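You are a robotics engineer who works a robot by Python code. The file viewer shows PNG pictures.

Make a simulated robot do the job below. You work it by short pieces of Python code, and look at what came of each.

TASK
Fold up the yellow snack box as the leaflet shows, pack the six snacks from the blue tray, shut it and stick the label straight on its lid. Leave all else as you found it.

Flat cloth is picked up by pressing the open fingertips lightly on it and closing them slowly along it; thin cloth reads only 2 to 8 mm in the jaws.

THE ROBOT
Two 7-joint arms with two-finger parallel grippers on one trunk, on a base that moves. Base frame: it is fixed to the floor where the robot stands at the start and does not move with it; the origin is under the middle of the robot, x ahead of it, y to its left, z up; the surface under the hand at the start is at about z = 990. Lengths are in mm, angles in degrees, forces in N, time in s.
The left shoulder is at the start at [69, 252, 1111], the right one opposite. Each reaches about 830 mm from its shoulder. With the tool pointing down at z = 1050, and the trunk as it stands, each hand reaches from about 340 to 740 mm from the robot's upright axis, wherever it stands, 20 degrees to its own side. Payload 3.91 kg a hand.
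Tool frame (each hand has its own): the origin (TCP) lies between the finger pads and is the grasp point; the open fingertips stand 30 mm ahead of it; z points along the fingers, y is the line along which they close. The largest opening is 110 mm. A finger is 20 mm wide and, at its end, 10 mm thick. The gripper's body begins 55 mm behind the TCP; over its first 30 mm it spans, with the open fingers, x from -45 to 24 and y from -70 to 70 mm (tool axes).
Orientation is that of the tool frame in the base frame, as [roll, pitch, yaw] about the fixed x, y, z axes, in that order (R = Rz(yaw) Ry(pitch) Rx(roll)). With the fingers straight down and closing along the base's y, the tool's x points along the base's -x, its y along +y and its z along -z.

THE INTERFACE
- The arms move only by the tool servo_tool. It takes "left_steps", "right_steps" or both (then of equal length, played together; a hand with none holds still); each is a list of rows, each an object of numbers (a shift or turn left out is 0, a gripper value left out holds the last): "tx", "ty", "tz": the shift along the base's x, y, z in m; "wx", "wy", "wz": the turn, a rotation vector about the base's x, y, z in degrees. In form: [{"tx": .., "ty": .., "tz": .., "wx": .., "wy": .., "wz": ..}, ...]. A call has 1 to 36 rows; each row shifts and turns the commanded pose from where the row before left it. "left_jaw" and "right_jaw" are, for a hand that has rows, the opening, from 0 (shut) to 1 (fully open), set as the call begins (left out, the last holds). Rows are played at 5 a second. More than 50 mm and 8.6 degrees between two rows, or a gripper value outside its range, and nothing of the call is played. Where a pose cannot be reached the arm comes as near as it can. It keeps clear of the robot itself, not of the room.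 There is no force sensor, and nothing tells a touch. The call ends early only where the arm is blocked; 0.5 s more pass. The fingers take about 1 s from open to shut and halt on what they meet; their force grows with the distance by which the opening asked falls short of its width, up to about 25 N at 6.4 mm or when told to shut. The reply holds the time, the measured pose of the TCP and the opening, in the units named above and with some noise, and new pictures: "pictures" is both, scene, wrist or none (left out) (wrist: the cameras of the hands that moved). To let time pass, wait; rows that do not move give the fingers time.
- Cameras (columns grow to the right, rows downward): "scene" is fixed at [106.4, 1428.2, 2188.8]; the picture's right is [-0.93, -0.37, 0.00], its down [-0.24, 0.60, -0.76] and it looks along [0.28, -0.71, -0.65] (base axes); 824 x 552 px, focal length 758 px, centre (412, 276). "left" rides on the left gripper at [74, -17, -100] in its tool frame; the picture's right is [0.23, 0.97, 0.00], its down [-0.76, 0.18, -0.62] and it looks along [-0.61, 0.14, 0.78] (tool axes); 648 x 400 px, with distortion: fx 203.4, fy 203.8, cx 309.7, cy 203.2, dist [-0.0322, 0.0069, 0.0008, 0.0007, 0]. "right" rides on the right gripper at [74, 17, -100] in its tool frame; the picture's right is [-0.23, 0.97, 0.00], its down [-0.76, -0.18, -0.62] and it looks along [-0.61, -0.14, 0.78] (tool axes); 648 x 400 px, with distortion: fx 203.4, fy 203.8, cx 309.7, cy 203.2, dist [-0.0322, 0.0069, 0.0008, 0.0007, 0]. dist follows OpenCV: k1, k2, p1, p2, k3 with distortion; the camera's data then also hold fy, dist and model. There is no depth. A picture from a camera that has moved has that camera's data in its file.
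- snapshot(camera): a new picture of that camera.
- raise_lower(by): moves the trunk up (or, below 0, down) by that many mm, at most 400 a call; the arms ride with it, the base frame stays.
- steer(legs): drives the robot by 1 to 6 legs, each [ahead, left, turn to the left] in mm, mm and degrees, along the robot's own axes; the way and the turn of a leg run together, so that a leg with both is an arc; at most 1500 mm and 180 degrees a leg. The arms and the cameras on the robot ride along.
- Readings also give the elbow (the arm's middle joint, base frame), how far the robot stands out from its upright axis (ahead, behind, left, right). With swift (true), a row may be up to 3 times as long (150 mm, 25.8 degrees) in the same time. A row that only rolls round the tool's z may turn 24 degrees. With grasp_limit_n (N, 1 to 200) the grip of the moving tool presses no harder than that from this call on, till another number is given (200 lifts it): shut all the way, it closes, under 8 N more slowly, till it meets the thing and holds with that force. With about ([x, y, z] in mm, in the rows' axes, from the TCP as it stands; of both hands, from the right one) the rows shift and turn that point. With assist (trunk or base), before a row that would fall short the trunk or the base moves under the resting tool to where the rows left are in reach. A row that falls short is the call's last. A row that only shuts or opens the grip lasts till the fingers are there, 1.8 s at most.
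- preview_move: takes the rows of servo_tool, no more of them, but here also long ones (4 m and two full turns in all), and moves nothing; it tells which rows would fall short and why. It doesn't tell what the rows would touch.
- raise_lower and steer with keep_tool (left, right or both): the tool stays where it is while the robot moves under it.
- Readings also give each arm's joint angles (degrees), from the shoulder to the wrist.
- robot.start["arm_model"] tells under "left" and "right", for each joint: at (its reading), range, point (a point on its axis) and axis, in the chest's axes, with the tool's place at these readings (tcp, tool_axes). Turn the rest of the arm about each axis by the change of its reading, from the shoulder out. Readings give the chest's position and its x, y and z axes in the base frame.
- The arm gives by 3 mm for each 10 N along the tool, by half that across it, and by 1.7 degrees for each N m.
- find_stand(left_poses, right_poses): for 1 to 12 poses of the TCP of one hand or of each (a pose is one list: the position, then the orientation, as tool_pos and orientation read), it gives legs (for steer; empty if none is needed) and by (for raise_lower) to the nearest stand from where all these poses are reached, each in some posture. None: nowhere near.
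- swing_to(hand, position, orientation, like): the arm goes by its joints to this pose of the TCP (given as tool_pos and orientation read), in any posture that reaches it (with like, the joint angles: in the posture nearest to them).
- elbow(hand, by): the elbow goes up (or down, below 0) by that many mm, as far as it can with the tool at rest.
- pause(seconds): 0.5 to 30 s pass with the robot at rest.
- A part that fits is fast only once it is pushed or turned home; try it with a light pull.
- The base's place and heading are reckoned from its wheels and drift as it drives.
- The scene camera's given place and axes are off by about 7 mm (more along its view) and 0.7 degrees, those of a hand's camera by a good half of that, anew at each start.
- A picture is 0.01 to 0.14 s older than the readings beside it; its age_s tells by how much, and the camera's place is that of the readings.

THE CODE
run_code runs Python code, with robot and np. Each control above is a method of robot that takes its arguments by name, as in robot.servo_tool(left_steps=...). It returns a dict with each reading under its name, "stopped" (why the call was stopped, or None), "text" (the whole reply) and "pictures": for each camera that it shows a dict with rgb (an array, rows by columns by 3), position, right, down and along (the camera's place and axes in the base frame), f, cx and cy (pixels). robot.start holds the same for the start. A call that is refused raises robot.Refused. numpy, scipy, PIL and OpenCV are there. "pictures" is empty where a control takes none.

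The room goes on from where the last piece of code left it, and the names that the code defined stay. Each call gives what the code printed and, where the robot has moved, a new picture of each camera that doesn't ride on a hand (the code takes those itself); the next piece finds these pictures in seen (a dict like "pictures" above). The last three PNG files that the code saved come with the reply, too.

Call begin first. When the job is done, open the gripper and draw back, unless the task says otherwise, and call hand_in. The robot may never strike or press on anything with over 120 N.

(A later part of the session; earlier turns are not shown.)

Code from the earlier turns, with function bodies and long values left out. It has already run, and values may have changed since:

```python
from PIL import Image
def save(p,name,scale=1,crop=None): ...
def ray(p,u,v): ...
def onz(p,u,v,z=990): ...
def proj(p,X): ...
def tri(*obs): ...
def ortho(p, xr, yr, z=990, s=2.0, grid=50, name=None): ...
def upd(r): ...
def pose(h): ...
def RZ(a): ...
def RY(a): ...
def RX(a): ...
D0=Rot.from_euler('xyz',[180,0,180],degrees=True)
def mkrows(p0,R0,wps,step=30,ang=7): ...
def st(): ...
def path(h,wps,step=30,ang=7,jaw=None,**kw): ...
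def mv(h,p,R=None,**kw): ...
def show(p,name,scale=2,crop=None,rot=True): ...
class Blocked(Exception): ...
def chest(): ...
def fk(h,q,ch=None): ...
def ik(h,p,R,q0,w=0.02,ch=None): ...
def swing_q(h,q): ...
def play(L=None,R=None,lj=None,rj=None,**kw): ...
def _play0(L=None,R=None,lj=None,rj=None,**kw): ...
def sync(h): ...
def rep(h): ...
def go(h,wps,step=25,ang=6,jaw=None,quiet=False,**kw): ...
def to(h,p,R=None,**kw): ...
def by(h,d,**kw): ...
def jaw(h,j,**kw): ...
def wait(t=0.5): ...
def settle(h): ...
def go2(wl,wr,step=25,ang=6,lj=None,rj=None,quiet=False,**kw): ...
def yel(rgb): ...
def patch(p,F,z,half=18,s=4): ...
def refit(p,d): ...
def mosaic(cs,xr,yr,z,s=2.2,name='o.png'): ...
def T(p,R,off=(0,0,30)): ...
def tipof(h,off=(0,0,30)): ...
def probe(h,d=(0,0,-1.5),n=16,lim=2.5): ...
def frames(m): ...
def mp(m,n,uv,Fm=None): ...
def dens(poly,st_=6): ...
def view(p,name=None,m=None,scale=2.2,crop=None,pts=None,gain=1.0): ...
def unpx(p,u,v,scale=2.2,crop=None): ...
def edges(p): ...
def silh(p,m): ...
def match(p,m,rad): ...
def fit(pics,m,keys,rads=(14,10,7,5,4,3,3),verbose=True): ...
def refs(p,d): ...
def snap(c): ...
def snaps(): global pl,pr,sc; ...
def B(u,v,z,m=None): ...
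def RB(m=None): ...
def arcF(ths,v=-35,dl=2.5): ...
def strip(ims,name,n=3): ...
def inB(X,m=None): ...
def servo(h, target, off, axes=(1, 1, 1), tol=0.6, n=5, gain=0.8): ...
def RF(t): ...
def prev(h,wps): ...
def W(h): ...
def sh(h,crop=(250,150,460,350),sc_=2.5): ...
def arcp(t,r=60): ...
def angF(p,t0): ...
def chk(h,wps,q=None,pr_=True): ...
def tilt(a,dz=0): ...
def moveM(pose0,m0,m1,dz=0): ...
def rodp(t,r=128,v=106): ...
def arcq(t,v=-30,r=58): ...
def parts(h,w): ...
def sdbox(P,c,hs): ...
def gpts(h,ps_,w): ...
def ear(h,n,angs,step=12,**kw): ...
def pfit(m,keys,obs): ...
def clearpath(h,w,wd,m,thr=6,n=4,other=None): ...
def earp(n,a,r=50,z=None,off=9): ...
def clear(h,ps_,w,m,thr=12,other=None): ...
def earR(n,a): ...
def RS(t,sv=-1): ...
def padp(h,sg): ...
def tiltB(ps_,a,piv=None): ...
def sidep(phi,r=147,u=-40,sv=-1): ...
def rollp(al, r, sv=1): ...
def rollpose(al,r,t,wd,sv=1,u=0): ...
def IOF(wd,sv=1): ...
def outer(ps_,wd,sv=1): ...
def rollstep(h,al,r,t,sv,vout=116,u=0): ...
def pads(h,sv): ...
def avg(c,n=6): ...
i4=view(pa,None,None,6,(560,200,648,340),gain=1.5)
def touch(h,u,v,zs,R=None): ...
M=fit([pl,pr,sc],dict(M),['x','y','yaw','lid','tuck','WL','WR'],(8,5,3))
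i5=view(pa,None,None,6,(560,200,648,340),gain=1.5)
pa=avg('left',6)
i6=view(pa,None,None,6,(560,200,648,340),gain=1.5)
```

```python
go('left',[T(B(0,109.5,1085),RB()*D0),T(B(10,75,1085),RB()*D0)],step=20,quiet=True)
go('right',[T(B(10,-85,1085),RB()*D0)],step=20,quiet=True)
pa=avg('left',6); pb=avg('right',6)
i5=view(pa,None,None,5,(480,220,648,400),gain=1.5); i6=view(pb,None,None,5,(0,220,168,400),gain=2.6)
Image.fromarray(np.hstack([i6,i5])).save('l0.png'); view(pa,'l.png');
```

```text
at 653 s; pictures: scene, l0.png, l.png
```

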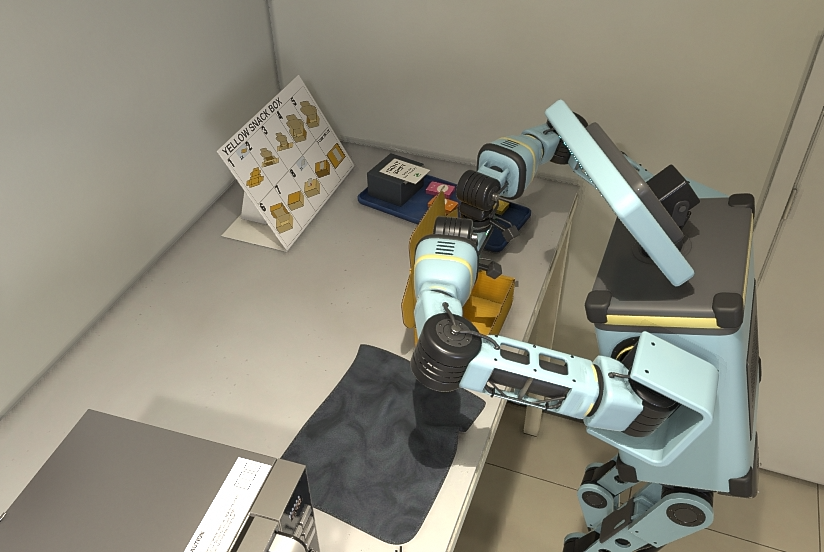

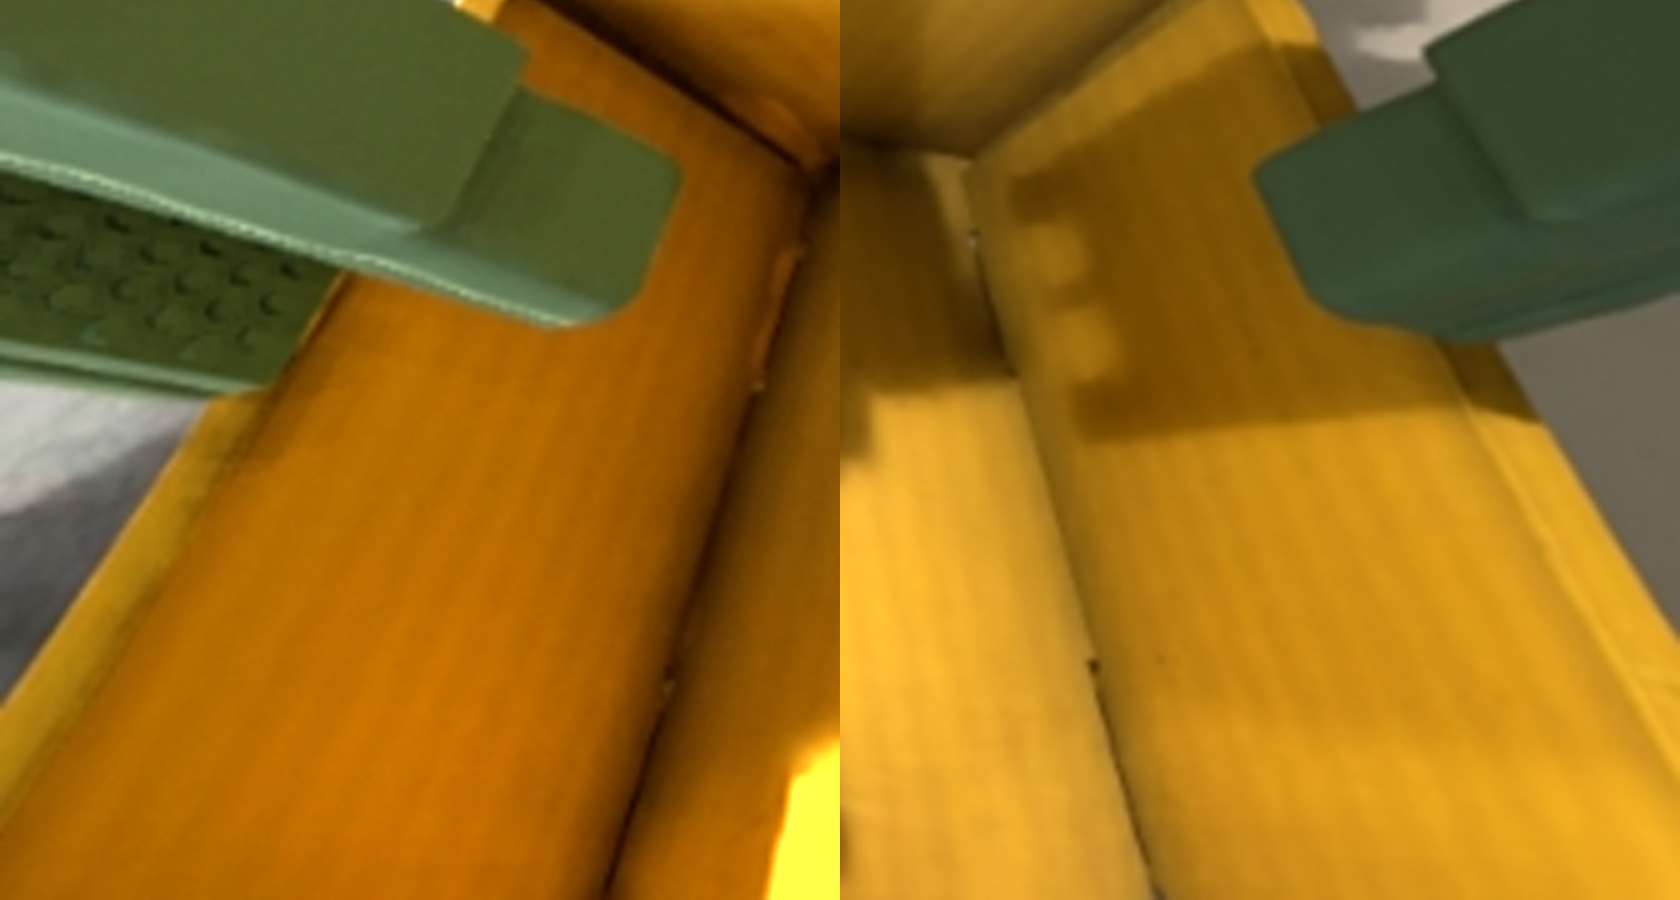

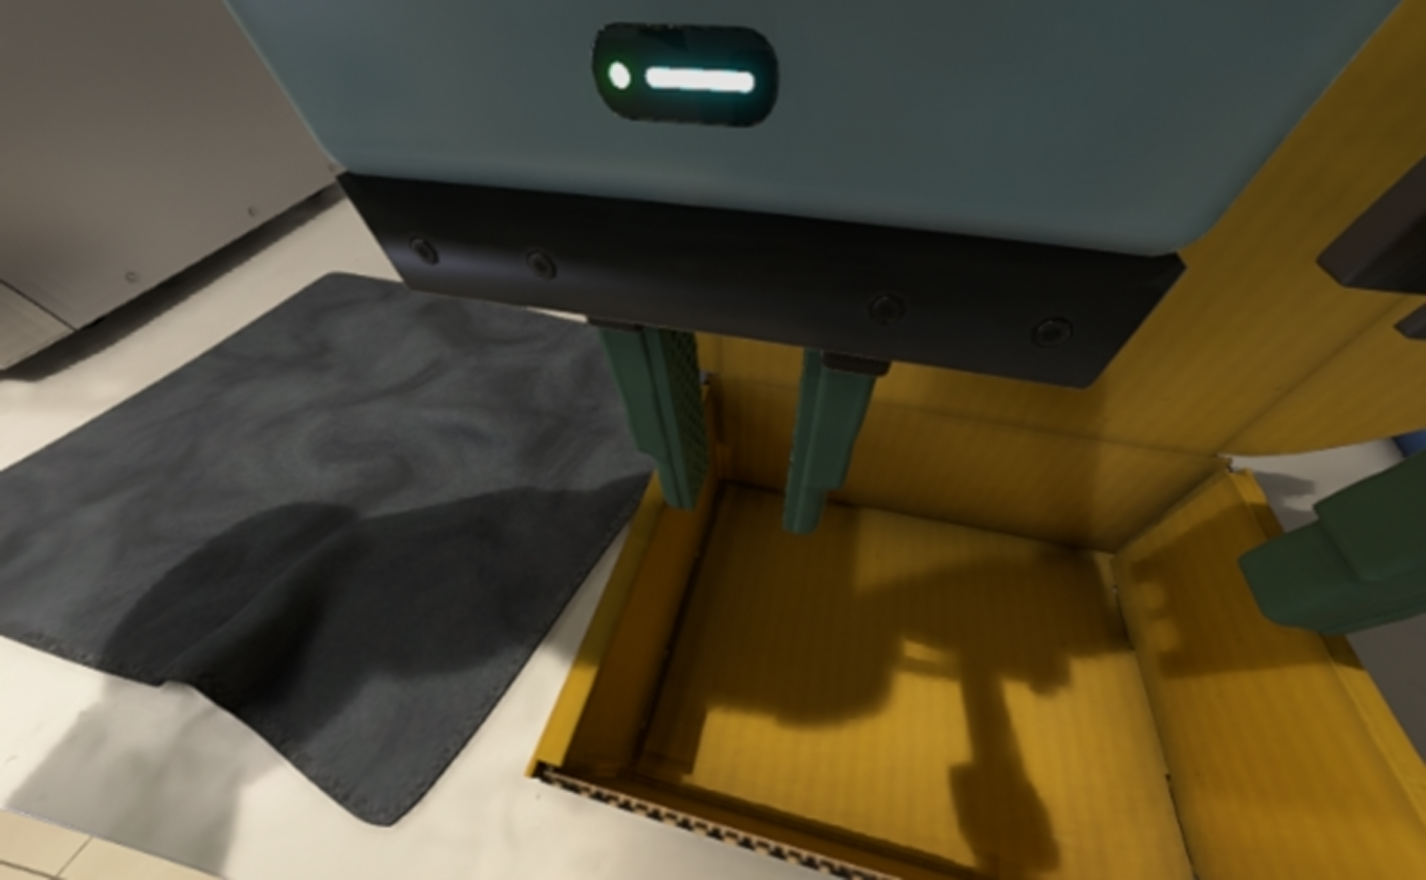

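```python
go('left',[T(B(0,110,1110),RB()*D0),T(B(-30,230,1170),RB()*D0)],step=25)
wr=[T(B(0,-110,1110),RB()*D0),T([520,40,1150],D0),T([610,-130,1130],D0)]
chk('right',wr); clearpath('right',wr,0,M,8)
go('right',wr,step=25,jaw=1)
pa=avg('right',4); PT1=pa
view(pa,'r.png')
```

```text
left at [ 437.   494.  1200.2] err [0.8 0.3 0.2] rot [-0.  -0.2 -0.1] w 28.1 J [ 133   48  -90  114  -66  100 -112]
[ 125   34  -92  108  -73   93 -106] err 0.0 elbow [ 352. -132. 1307.] wrist [ 465.  154. 1330.]
[ 127   45  -92   97  -74  100 -127] err 0.0 elbow [ 315. -182. 1306.] wrist [ 520.   40. 1370.]
[ 124   47  -96   64  -82  101 -163] err 0.0 elbow [ 314. -190. 1288.] wrist [ 610. -130. 1350.]
right at [ 610.3 -130.5 1160.6] err [ 0.3 -0.5  0.6] rot [ 0.   0.1 -0.2] w 109.9 J [ 124   46  -95   64  -83  102 -162]
at 659 s; pictures: scene, r.png
```

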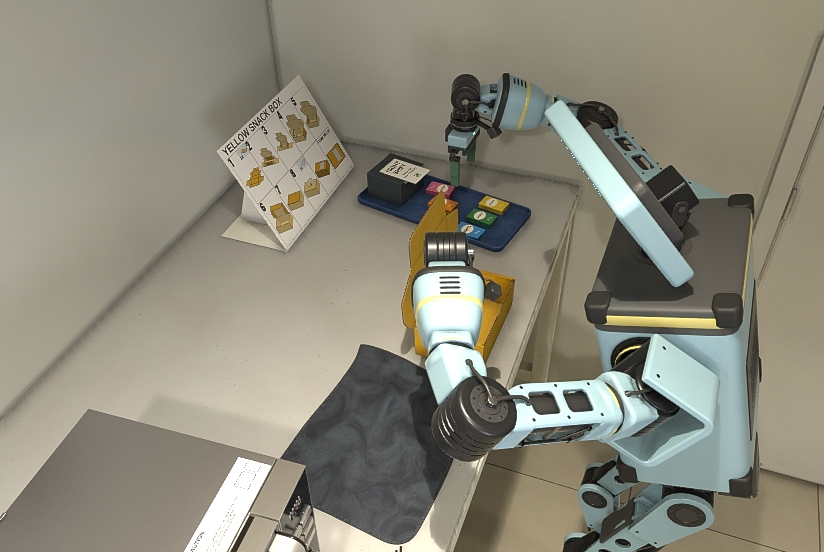

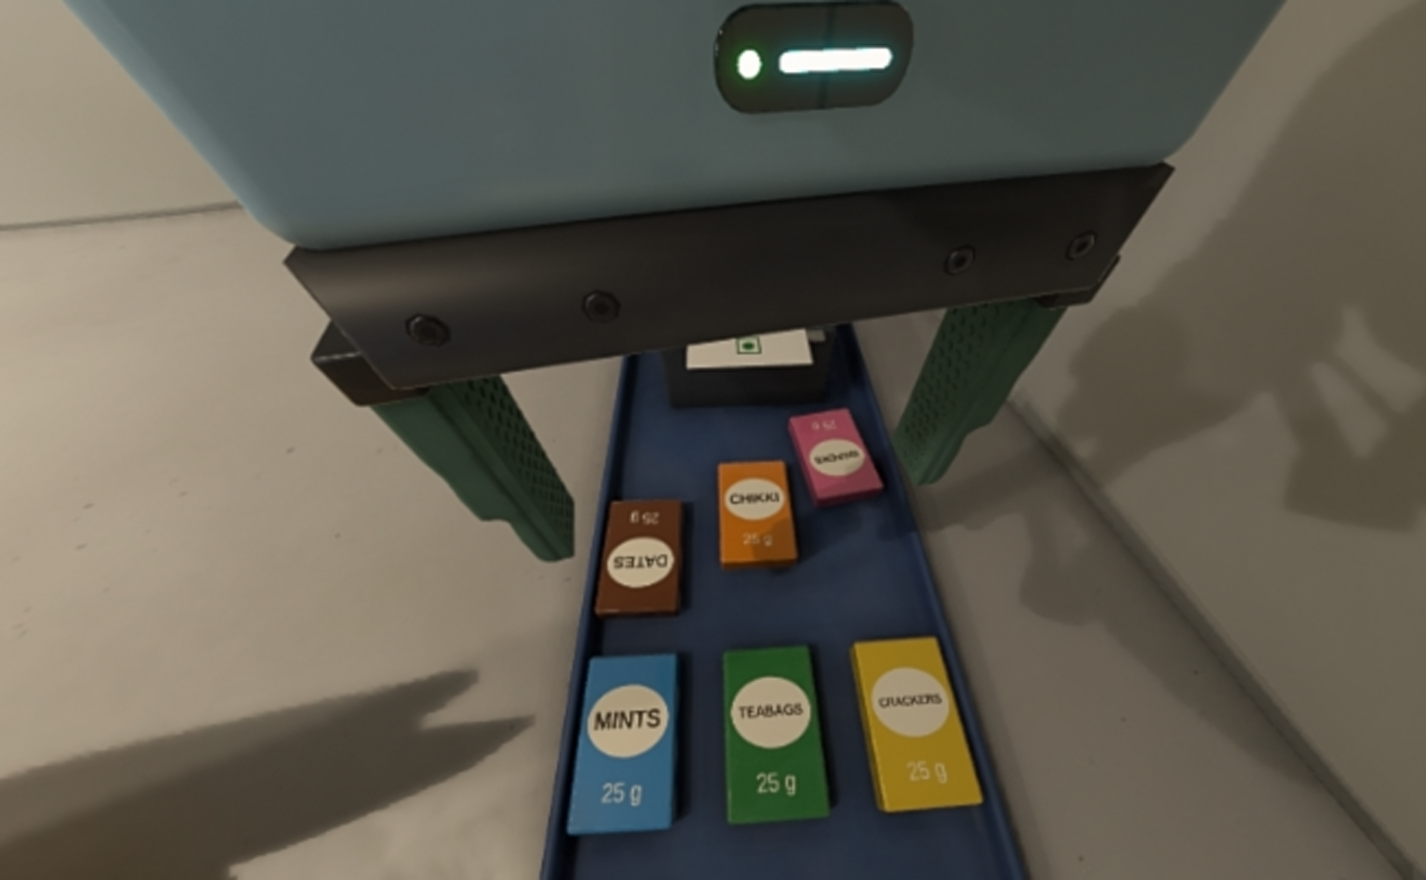

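```python
go('right',[T([590,-60,1075],RY(-10)*D0)],step=25)
PT2=avg('right',4); view(PT2,'r2.png')
wr=[T([600,-195,1075],RY(-10)*D0)]; chk('right',wr)
go('right',wr,step=25)
PT3=avg('right',4); view(PT3,'r3.png');
```

```text
right at [ 582.3  -59.4 1104.5] err [-2.5  0.6 -0. ] rot [ 0.   0.2 -0.3] w 109.9 J [ 119   54  -94   92  -89   88 -142]
[ 119   61  -94   76  -88   87 -165] err 0.0 elbow [ 260. -246. 1253.] wrist [ 562. -195. 1292.]
right at [ 597.3 -197.  1103.2] err [ 2.5 -2.  -1.3] rot [-0.2  0.3 -0.4] w 109.9 J [ 118   60  -95   75  -88   87 -165]
at 662 s; pictures: scene, r2.png, r3.png
```

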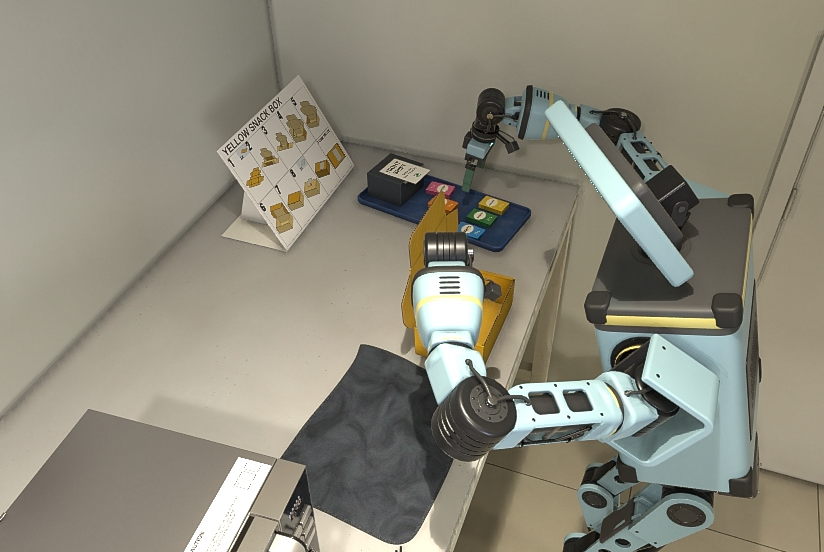

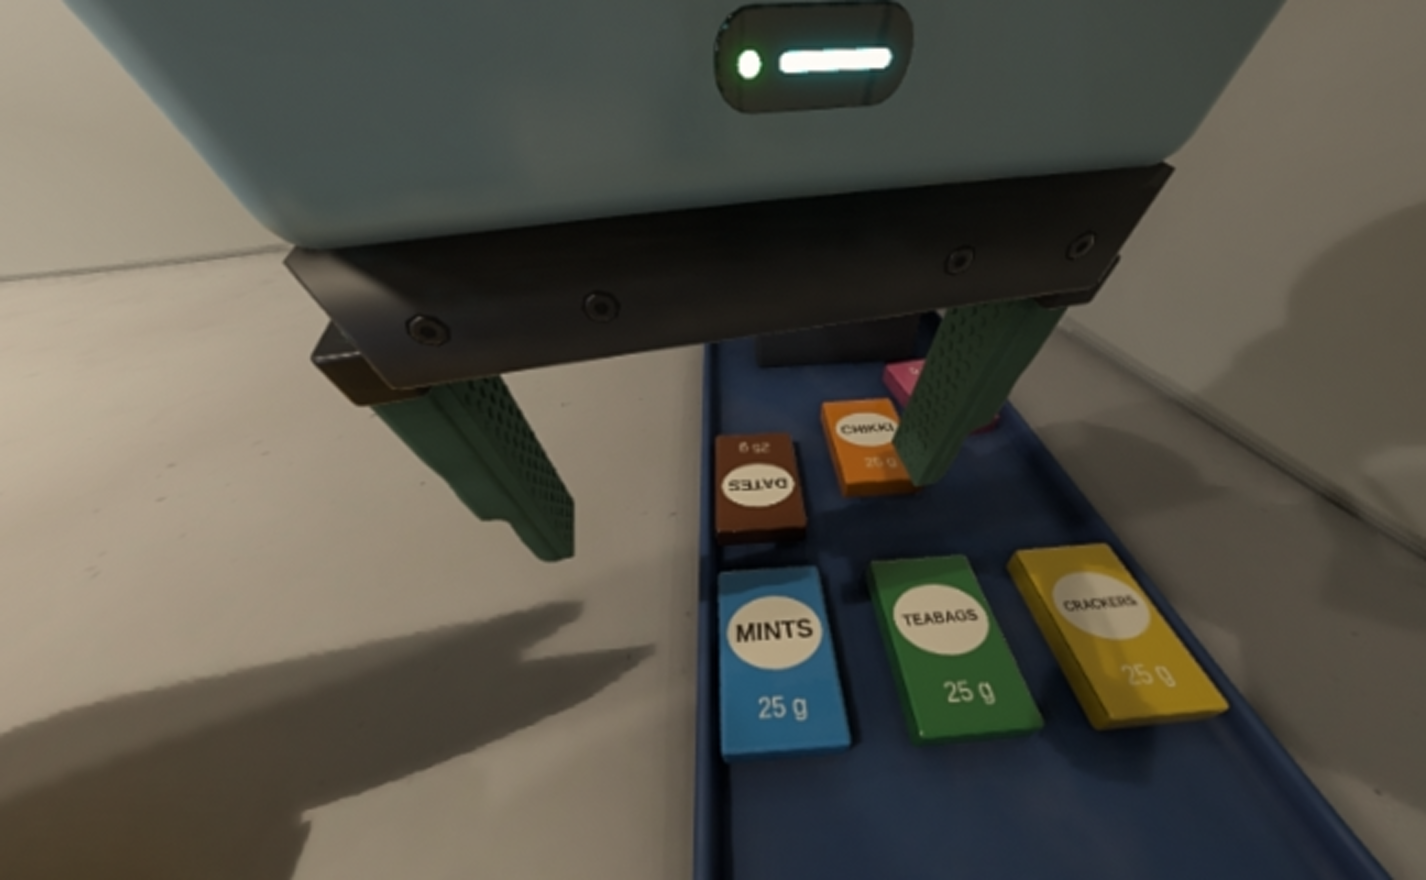

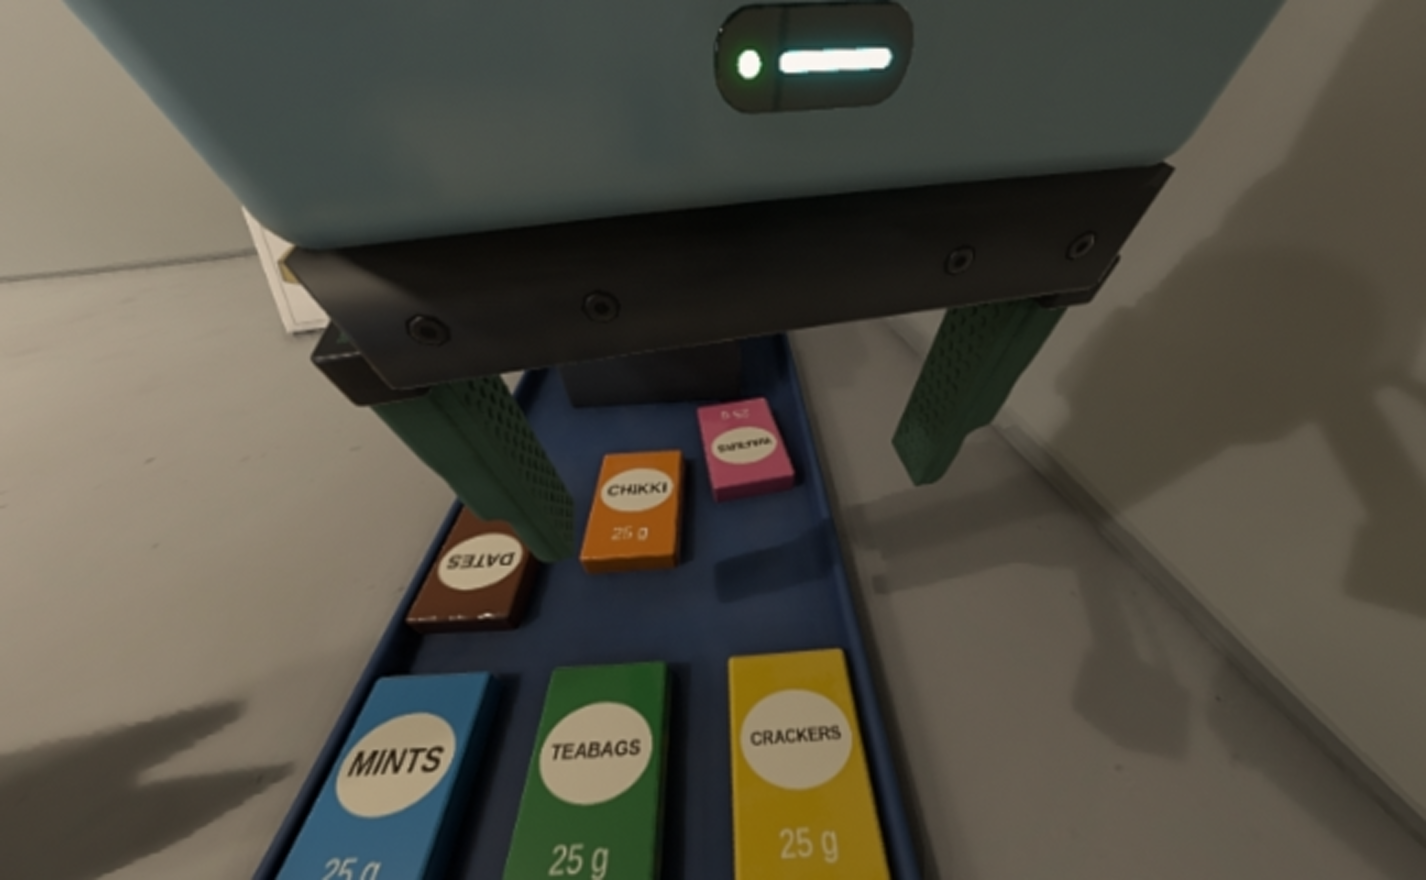

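```python
def tr(*o):
    X,e=tri(*[(p,*unpx(p,u,v)) for p,u,v in o]); return np.round(X,1),np.round(e,1)
print('blue FL',tr((PT1,590,658),(PT2,718,572),(PT3,378,677)))
print('blue FR',tr((PT1,677,654),(PT2,817,566),(PT3,491,673)))
print('green FR',tr((PT1,808,645),(PT2,965,556),(PT3,666,662)))
print('yel FR',tr((PT1,936,637),(PT2,1108,544),(PT3,841,649)))
print('or FL',tr((PT1,719,463),(PT2,823,402),(PT3,603,454)))
print('or NL top',tr((PT1,721,564),(PT2,843,484),(PT3,581,559)))
print('or NL bot',tr((PT2,843,496),(PT3,584,573)))
print('pink FL',tr((PT1,789,416),(PT2,886,364),(PT3,697,407)))
ims=[ortho(p,(500,790),(-280,-10),1009,2.4,50) for p in (PT1,PT2,PT3)]
Image.fromarray(np.hstack(ims)).save('o.png')
```

```text
blue FL (array([ 604.3,  -45.9, 1007.3]), array([1.3, 1.2, 0.5]))
blue FR (array([ 595.9,  -90. , 1007.8]), array([1.1, 1.2, 0.3]))
green FR (array([ 584.1, -157.2, 1008.4]), array([0.6, 0.5, 0.1]))
yel FR (array([ 571.7, -223.8, 1010.5]), array([0.7, 0.5, 0.2]))
or FL (array([ 705.9, -134.1, 1009.9]), array([0.8, 0.8, 0.1]))
or NL top (array([ 640.3, -121.9, 1005.5]), array([2.2, 1.7, 1.2]))
or NL bot (array([ 640. , -121.6,  996.7]), array([0.6, 0.6]))
pink FL (array([ 735.2, -192.7, 1009.5]), array([0.4, 0.9, 0.6]))
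at 662 s; pictures: o.png
```

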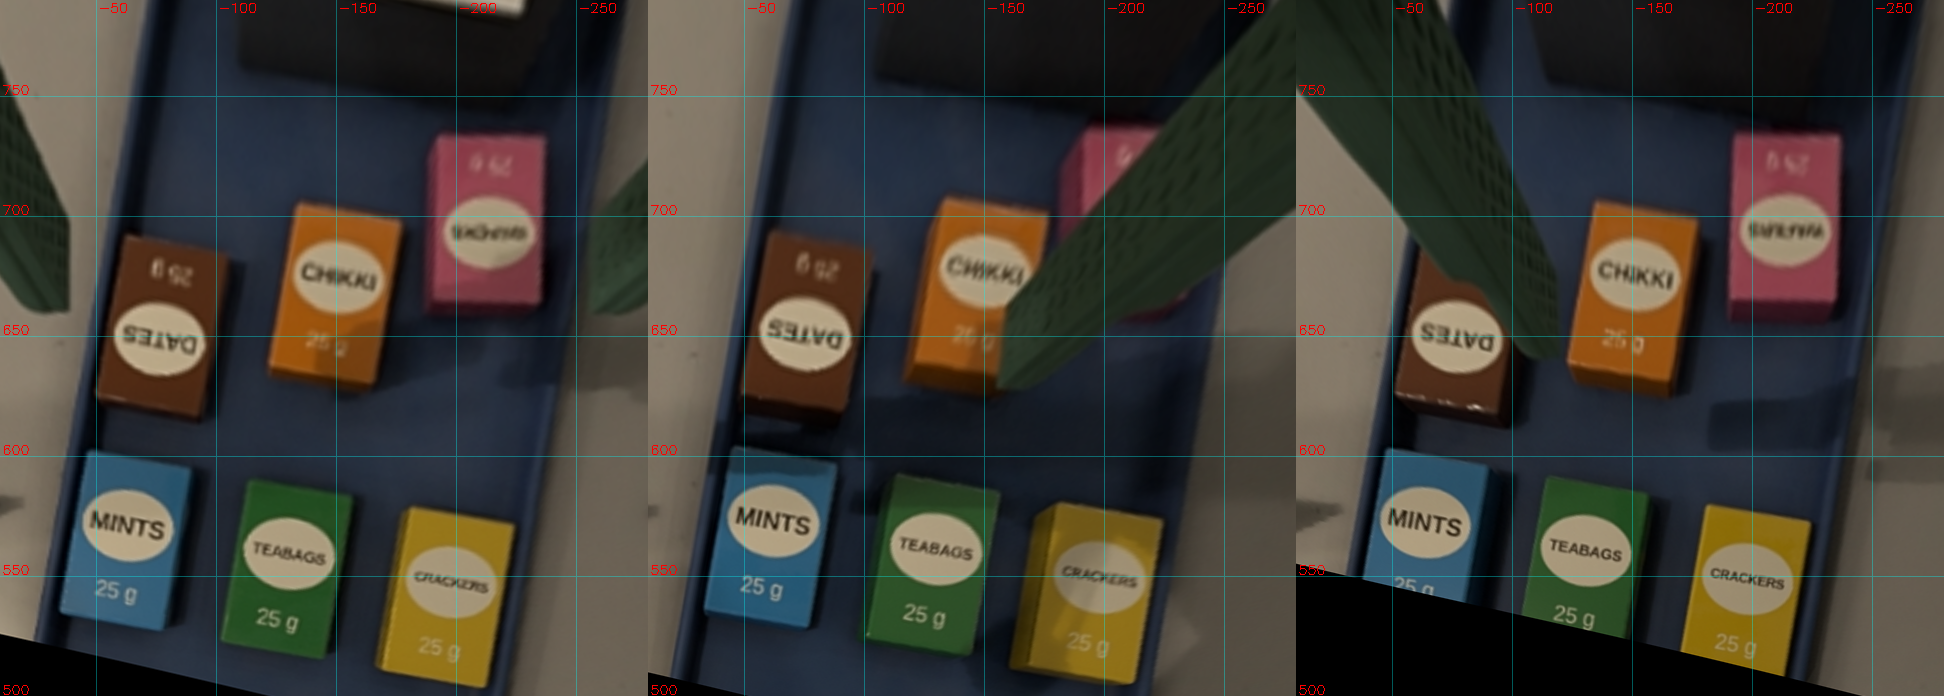

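```python
SN={'blue':(565.8,-62.4,-9.5),'green':(554.2,-129.7,-9.3),'yellow':(542.3,-196.6,-10),'brown':(655,-77.9,-9.4),'orange':(668.6,-150,-9.2),'pink':(699.8,-214,-0.8)}
def sn_out(n,z=1009):
    x,y,a=SN[n]; c=np.array([[34,22],[34,-22],[-34,-22],[-34,22]]); q=dens(c,4); 
    return np.array([x,y,z])+RZ(a).apply(np.c_[q,np.zeros(len(q))])
def snR(n): return RZ(SN[n][2]-90)*D0
go('left',[T(B(-40,300,1170),RB()*D0)],step=30,quiet=True)
sync('right')
x,y,a=SN['blue']
wr=[T([570,-120,1090],RZ(-50)*D0),T([x,y,1040],snR('blue'))]
chk('right',wr+[T([x,y,999],snR('blue'))])
go('right',wr,step=25,ang=8,jaw=80/110)
print(tipof('right'))
pr=snap('right'); view(pr,'r.png',pts=np.vstack([sn_out(n) for n in SN]));
```

```text
[ 121   55  -96   81  -83   97 -104] err 0.0 elbow [ 283. -227. 1268.] wrist [ 570. -120. 1310.]
[118  52 -98  88 -83  90 -45] err 0.0 elbow [ 298. -216. 1255.] wrist [ 566.  -62. 1260.]
[ 114   52 -100   89  -86   86  -45] err 0.0 elbow [ 299. -217. 1240.] wrist [ 566.  -62. 1219.]
right at [ 565.8  -61.2 1071.3] err [0.  1.2 1.3] rot [-0.5 -0.1 -0.2] w 79.9 J [ 120   52 -100   88  -83   90  -45]
[ 565.9  -61.5 1041.3]
at 666 s; pictures: scene, r.png
```

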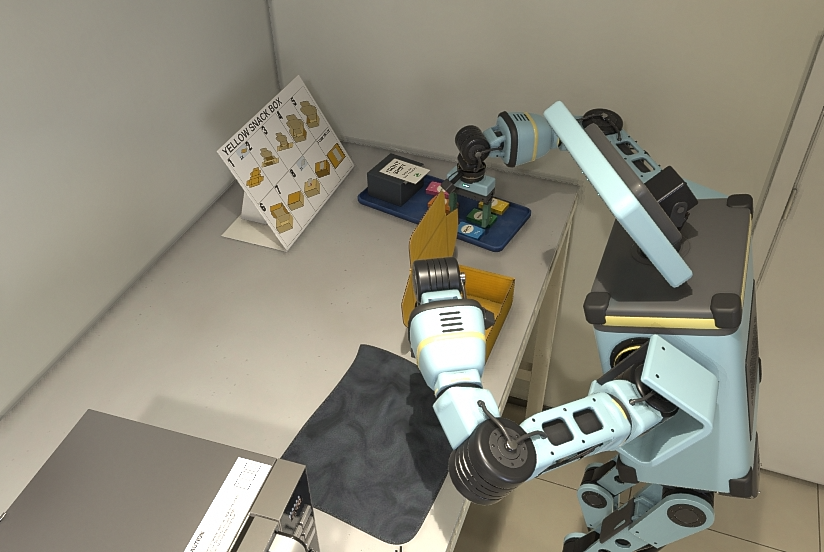

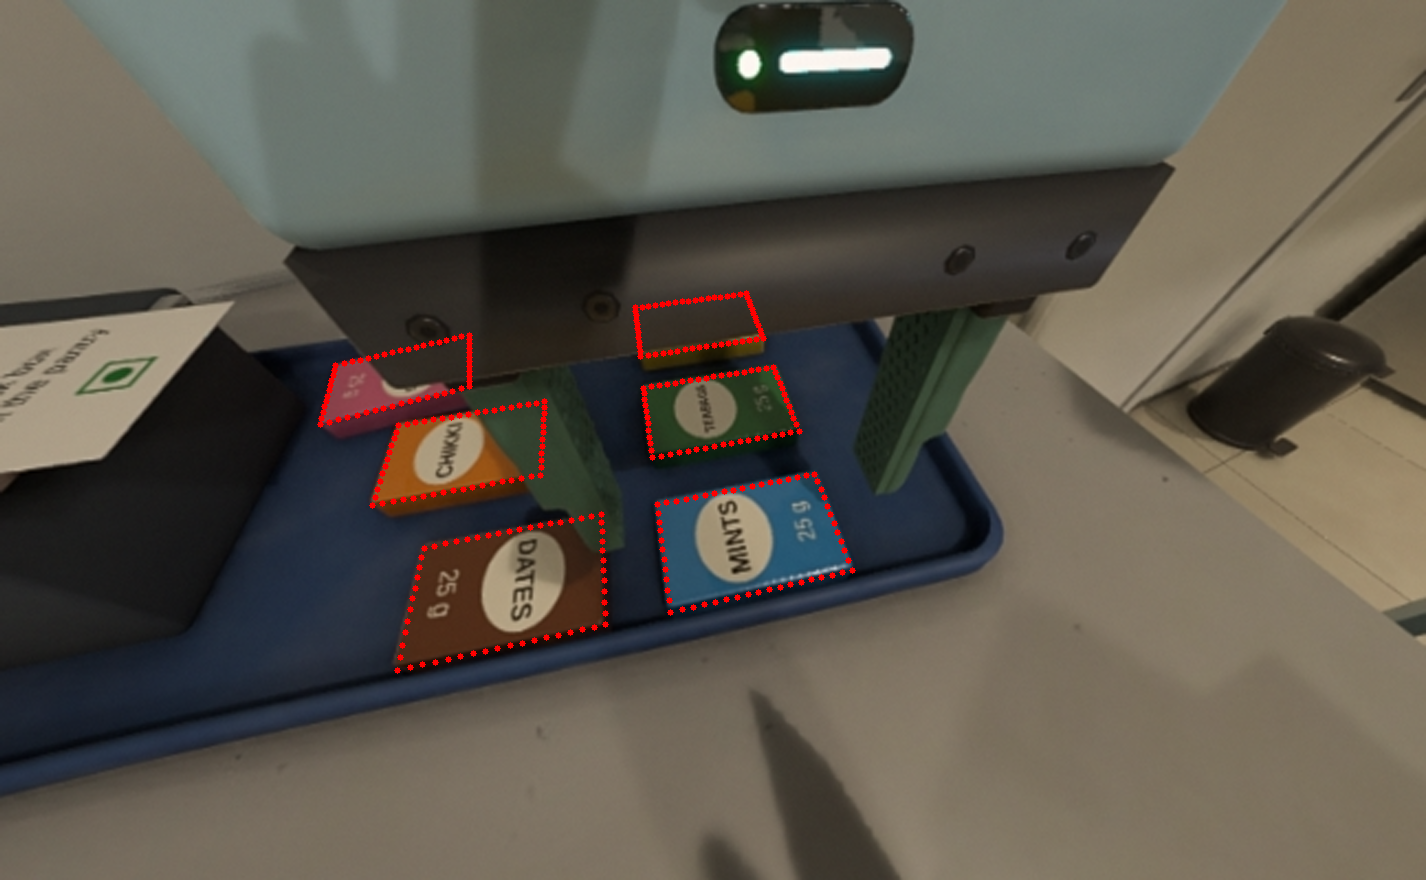

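```python
def pick(n,R=None,op=80,z=999):
    x,y,a=SN[n]; R=R or snR(n)
    go('right',[T([x,y,1022],R)],step=20,jaw=op/110,quiet=True)
    e=tipof('right')-np.array([x,y,1022]); e[2]=0; e=np.clip(e,-3,3)*0.7
    go('right',[T(np.array([x,y,z])-e,R)],step=10,quiet=True)
    t=tipof('right')
    jaw('right',0,grasp_limit_n=12)
    print(n,'tip',np.round(t,1),'w',W('right'))
    go('right',[T([x,y,1030],R)],step=12,quiet=True)
    print(' lifted w',W('right'))
    return t[2]
zt=pick('blue')
RG=RB()*RZ(-90)*D0
wr=[T([520,-40,1095],RG),T(B(-12,-220,1105),RG),T(B(-10,50,1100),RG)]
chk('right',wr+[T(B(0,50,997),RG)]); clearpath('right',wr+[T(B(0,50,1040),RG),T(B(0,50,997),RG)],70,M,6)
go('right',wr,step=30)
pr=snap('right'); view(pr,'r.png',M);
```

```text
blue tip [565.  -62.5 999.6] w 69.3
 lifted w 69.5
[124  56 -96  99 -79  96 -47] err 0.0 elbow [ 278. -227. 1275.] wrist [ 520.  -40. 1315.]
[127  52 -94 115 -74  95 -27] err 0.0 elbow [ 288. -215. 1289.] wrist [ 453.   44. 1325.]
[125   8 -93  93 -72  89  -6] err 0.0 elbow [ 393.   11. 1317.] wrist [ 456.  314. 1320.]
[ 117    8 -100   94  -81   80   -6] err 0.0 elbow [ 406.   15. 1264.] wrist [ 466.  314. 1217.]
wp 4 1.0 ['f+tip/base 4', 'f-tip/base 4']
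right at [ 454.5  315.7 1129.7] err [-1.3  2.  -0.3] rot [-0.3 -0.3 -0.1] w 69.5 J [126   8 -93  93 -72  89  -6]
at 673 s; pictures: scene, r.png
```

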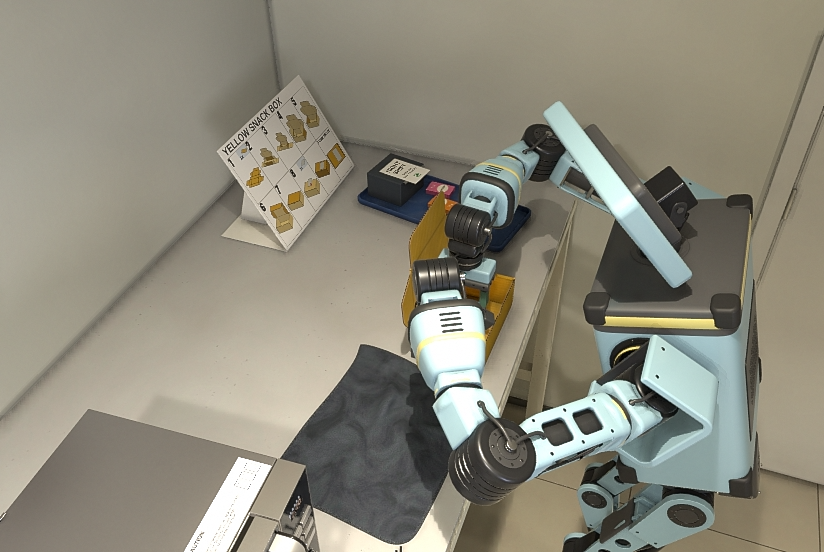

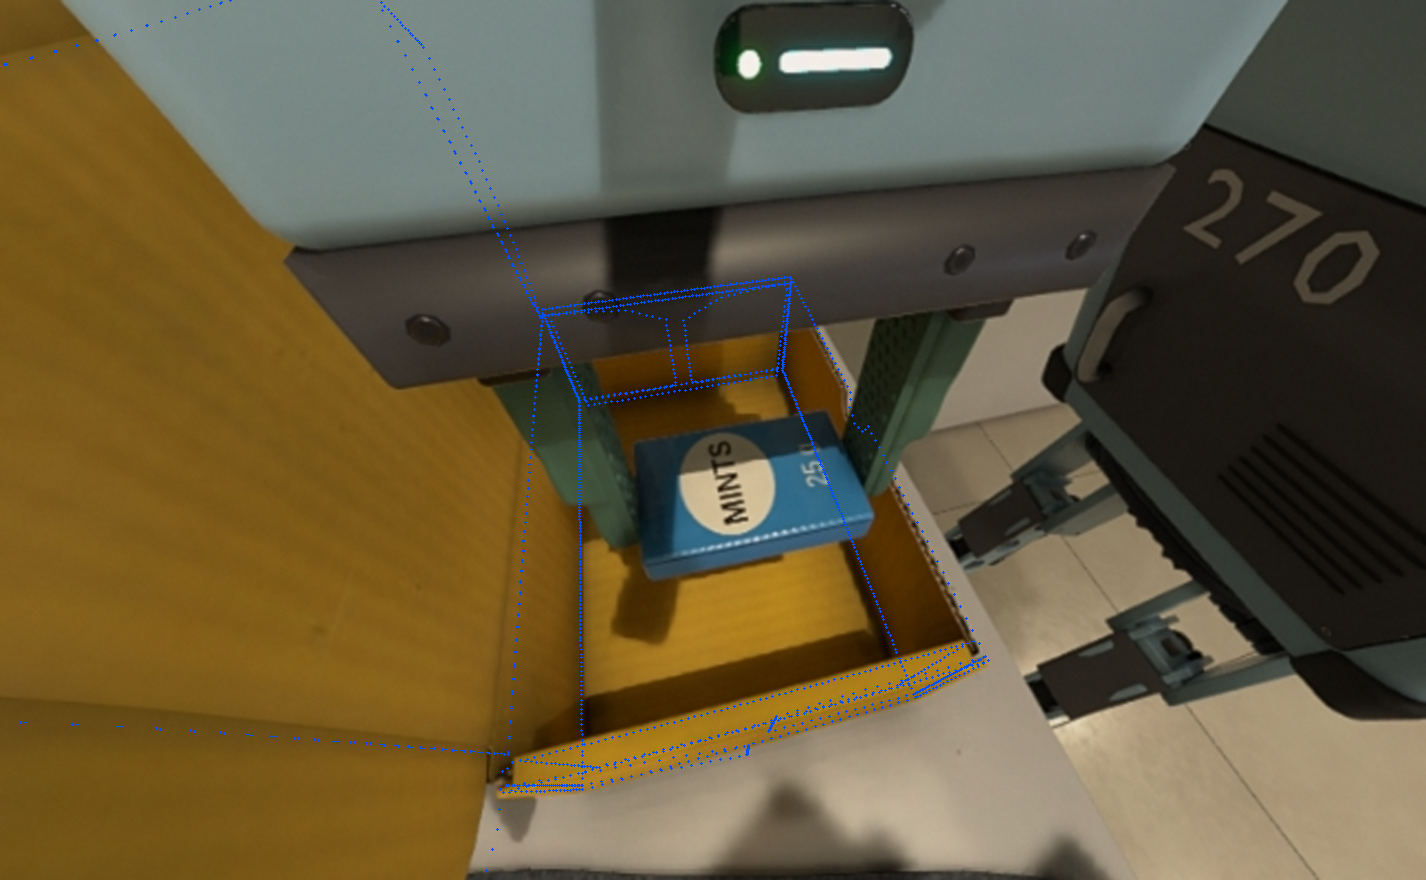

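```python
go('right',[T(B(1,49,1040),RG),T(B(1,49,1005),RG)],step=20,quiet=True)
for z in (1001,999,997,995):
    go('right',[T(B(1,49,z),RG)],step=4,quiet=True); print(z,np.round(inB(tipof('right')),1))
pr=snap('right'); view(pr,'r.png',M);
```

```text
1001 [  -0.9   50.9 1002. ]
999 [   0.4   48.7 1000.2]
997 [ -0.1  51.  998.1]
995 [ -0.   51.2 998. ]
at 677 s; pictures: scene, r.png
```

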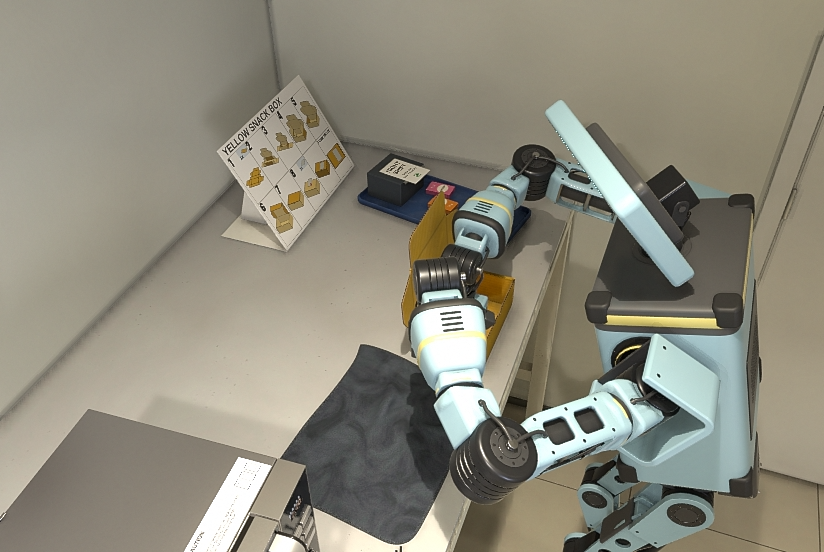

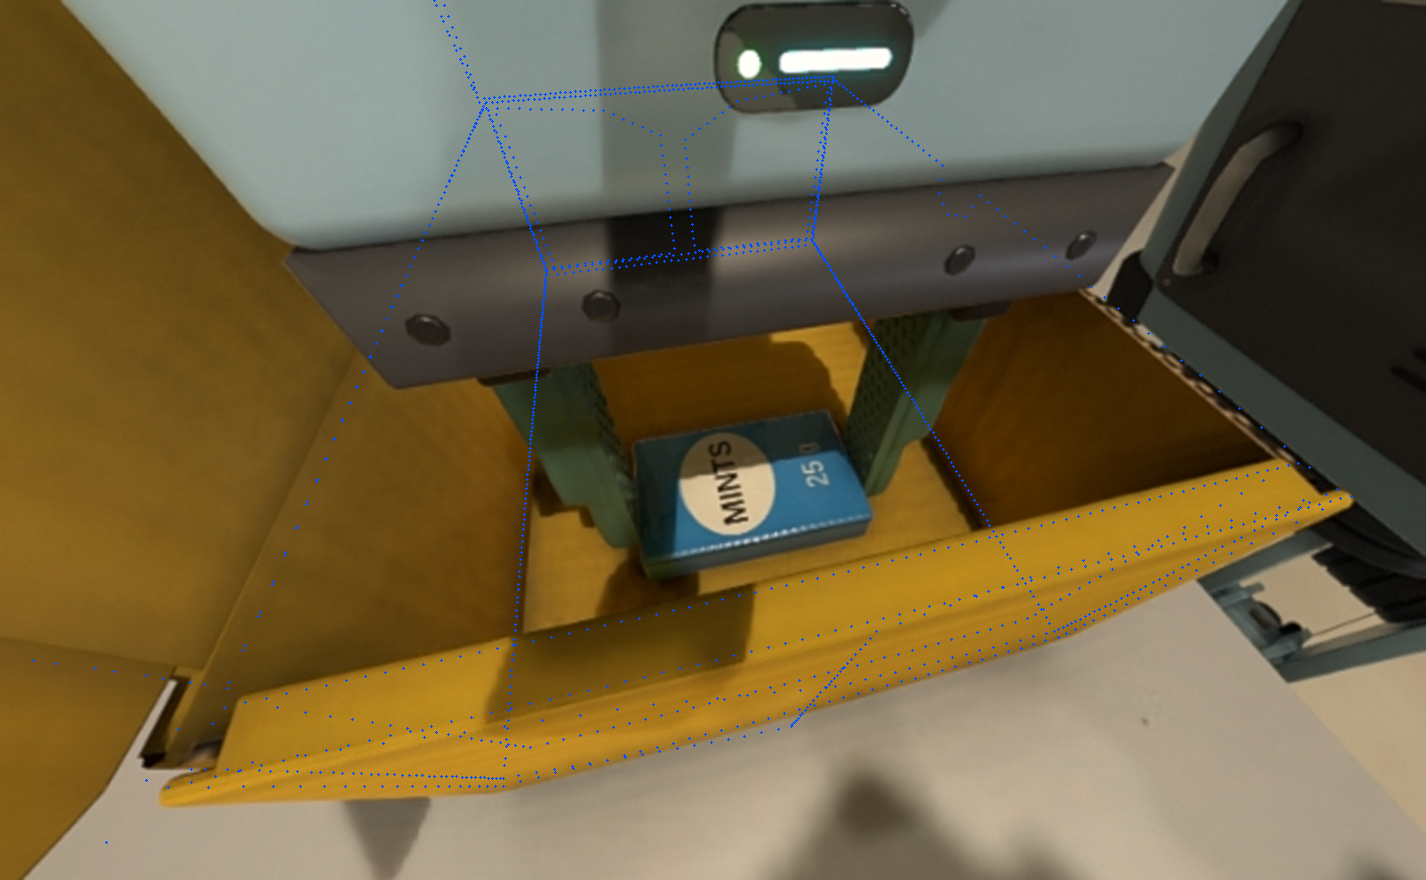

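```python
def leave(u,v):
    jaw('right',80/110)
    go('right',[T(B(u,v,1040),RG),T(B(-8,v,1100),RG),T(B(-12,-220,1105),RG),T([520,-40,1095],RG)],step=30,quiet=True)
def carry(v,zt,layer=0,u=1):
    zp=zt-1.6+14*layer
    go('right',[T([560,-90,1090],RG),T([500,-20,1100],RG),T(B(-12,-220,1105),RG),T(B(-10,v,1100),RG),T(B(u,v,1050),RG),T(B(u,v,zp+8),RG)],step=30,quiet=True)
    e=inB(tipof('right'))-np.array([u,v,zp+8]); e=np.clip(e,-3,3)*0.6
    for dz in (2,-2):
        go('right',[T(B(u-e[0],v-e[1],zp+dz),RG)],step=5,quiet=True)
    print(' placed at',np.round(inB(tipof('right')),1),'aim',round(zp,1),'w',W('right'))
def over(n):
    x,y,a=SN[n]; go('right',[T([x,y,1065],snR(n))],step=30,quiet=True)
leave(1,49)
ims=[]
for n,v in (('green',0),('yellow',-50)):
    over(n); zt=pick(n); carry(v,zt)
    ims.append(view(snap('right'),None,None,1.3))
    leave(1,v)
Image.fromarray(np.vstack(ims)).save('r.png')
```

```text
green tip [ 555.5 -129.2  999.3] w 69.5
 lifted w 69.5
 placed at [  0.3   1.3 998.3] aim 997.7 w 69.5
yellow tip [ 543.2 -195.3  999.3] w 69.0
 lifted w 69.0
 placed at [  0.3 -49.3 997.2] aim 997.7 w 69.0
at 714 s; pictures: scene, r.png
```

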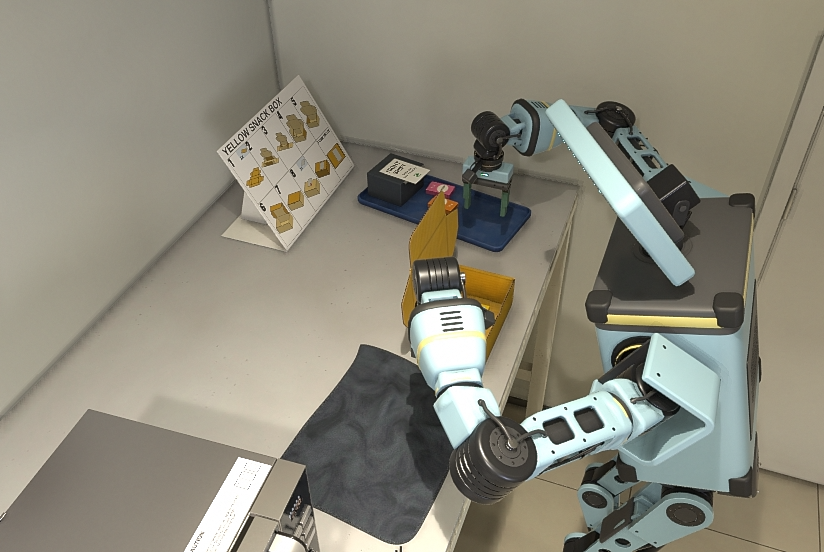

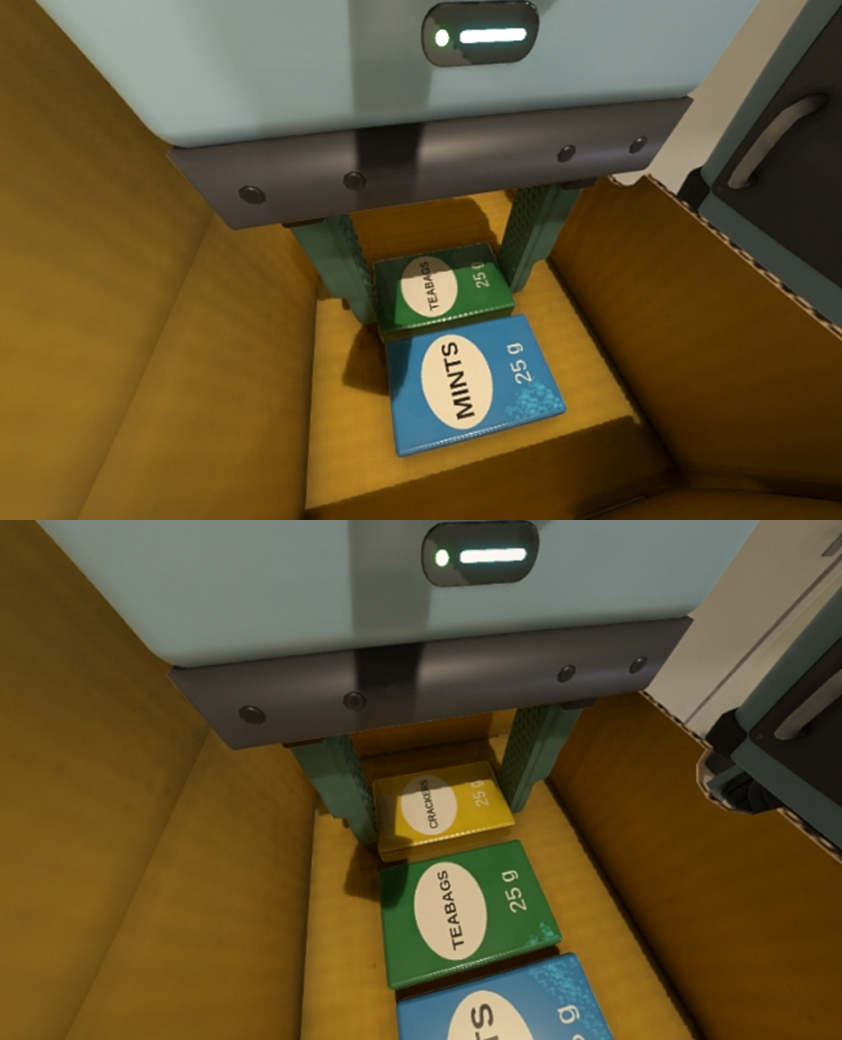

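```python
cr=(350,140,560,400)
NL=tri((PT1,*unpx(PT1,687,367)),(sc,*unpx(sc,262,178,4,cr))); NR=tri((PT1,*unpx(PT1,812,362)),(sc,*unpx(sc,321,120,4,cr)))
print(NL,NR)
z=NL[0][2]
print(onz(sc,*unpx(sc,117,125,4,cr),z),onz(sc,*unpx(sc,180,73,4,cr),z))
over('brown'); PL1=avg('right',4); view(PL1,'r0.png',pts=np.vstack([sn_out(n) for n in ('brown','orange','pink')]+[NL[0],NR[0]]))
zt=pick('brown'); carry(50,zt,1)
view(snap('right'),'r.png',None,1.5)
leave(1,50)
```

```text
(array([ 739.9, -124.2, 1072.2]), [3.2691235623881583, 3.26912356238813]) (array([ 726.7, -199.4, 1074.6]), [4.394458903660826, 4.394458903660764])
[ 859.4 -152.5 1072.2] [ 845.7 -229.5 1072.2]
brown tip [654.9 -76.9 999.4] w 69.2
 lifted w 69.2
 placed at [  -0.1   49.6 1010.9] aim 1011.8 w 69.2
at 731 s; pictures: scene, r0.png, r.png
```

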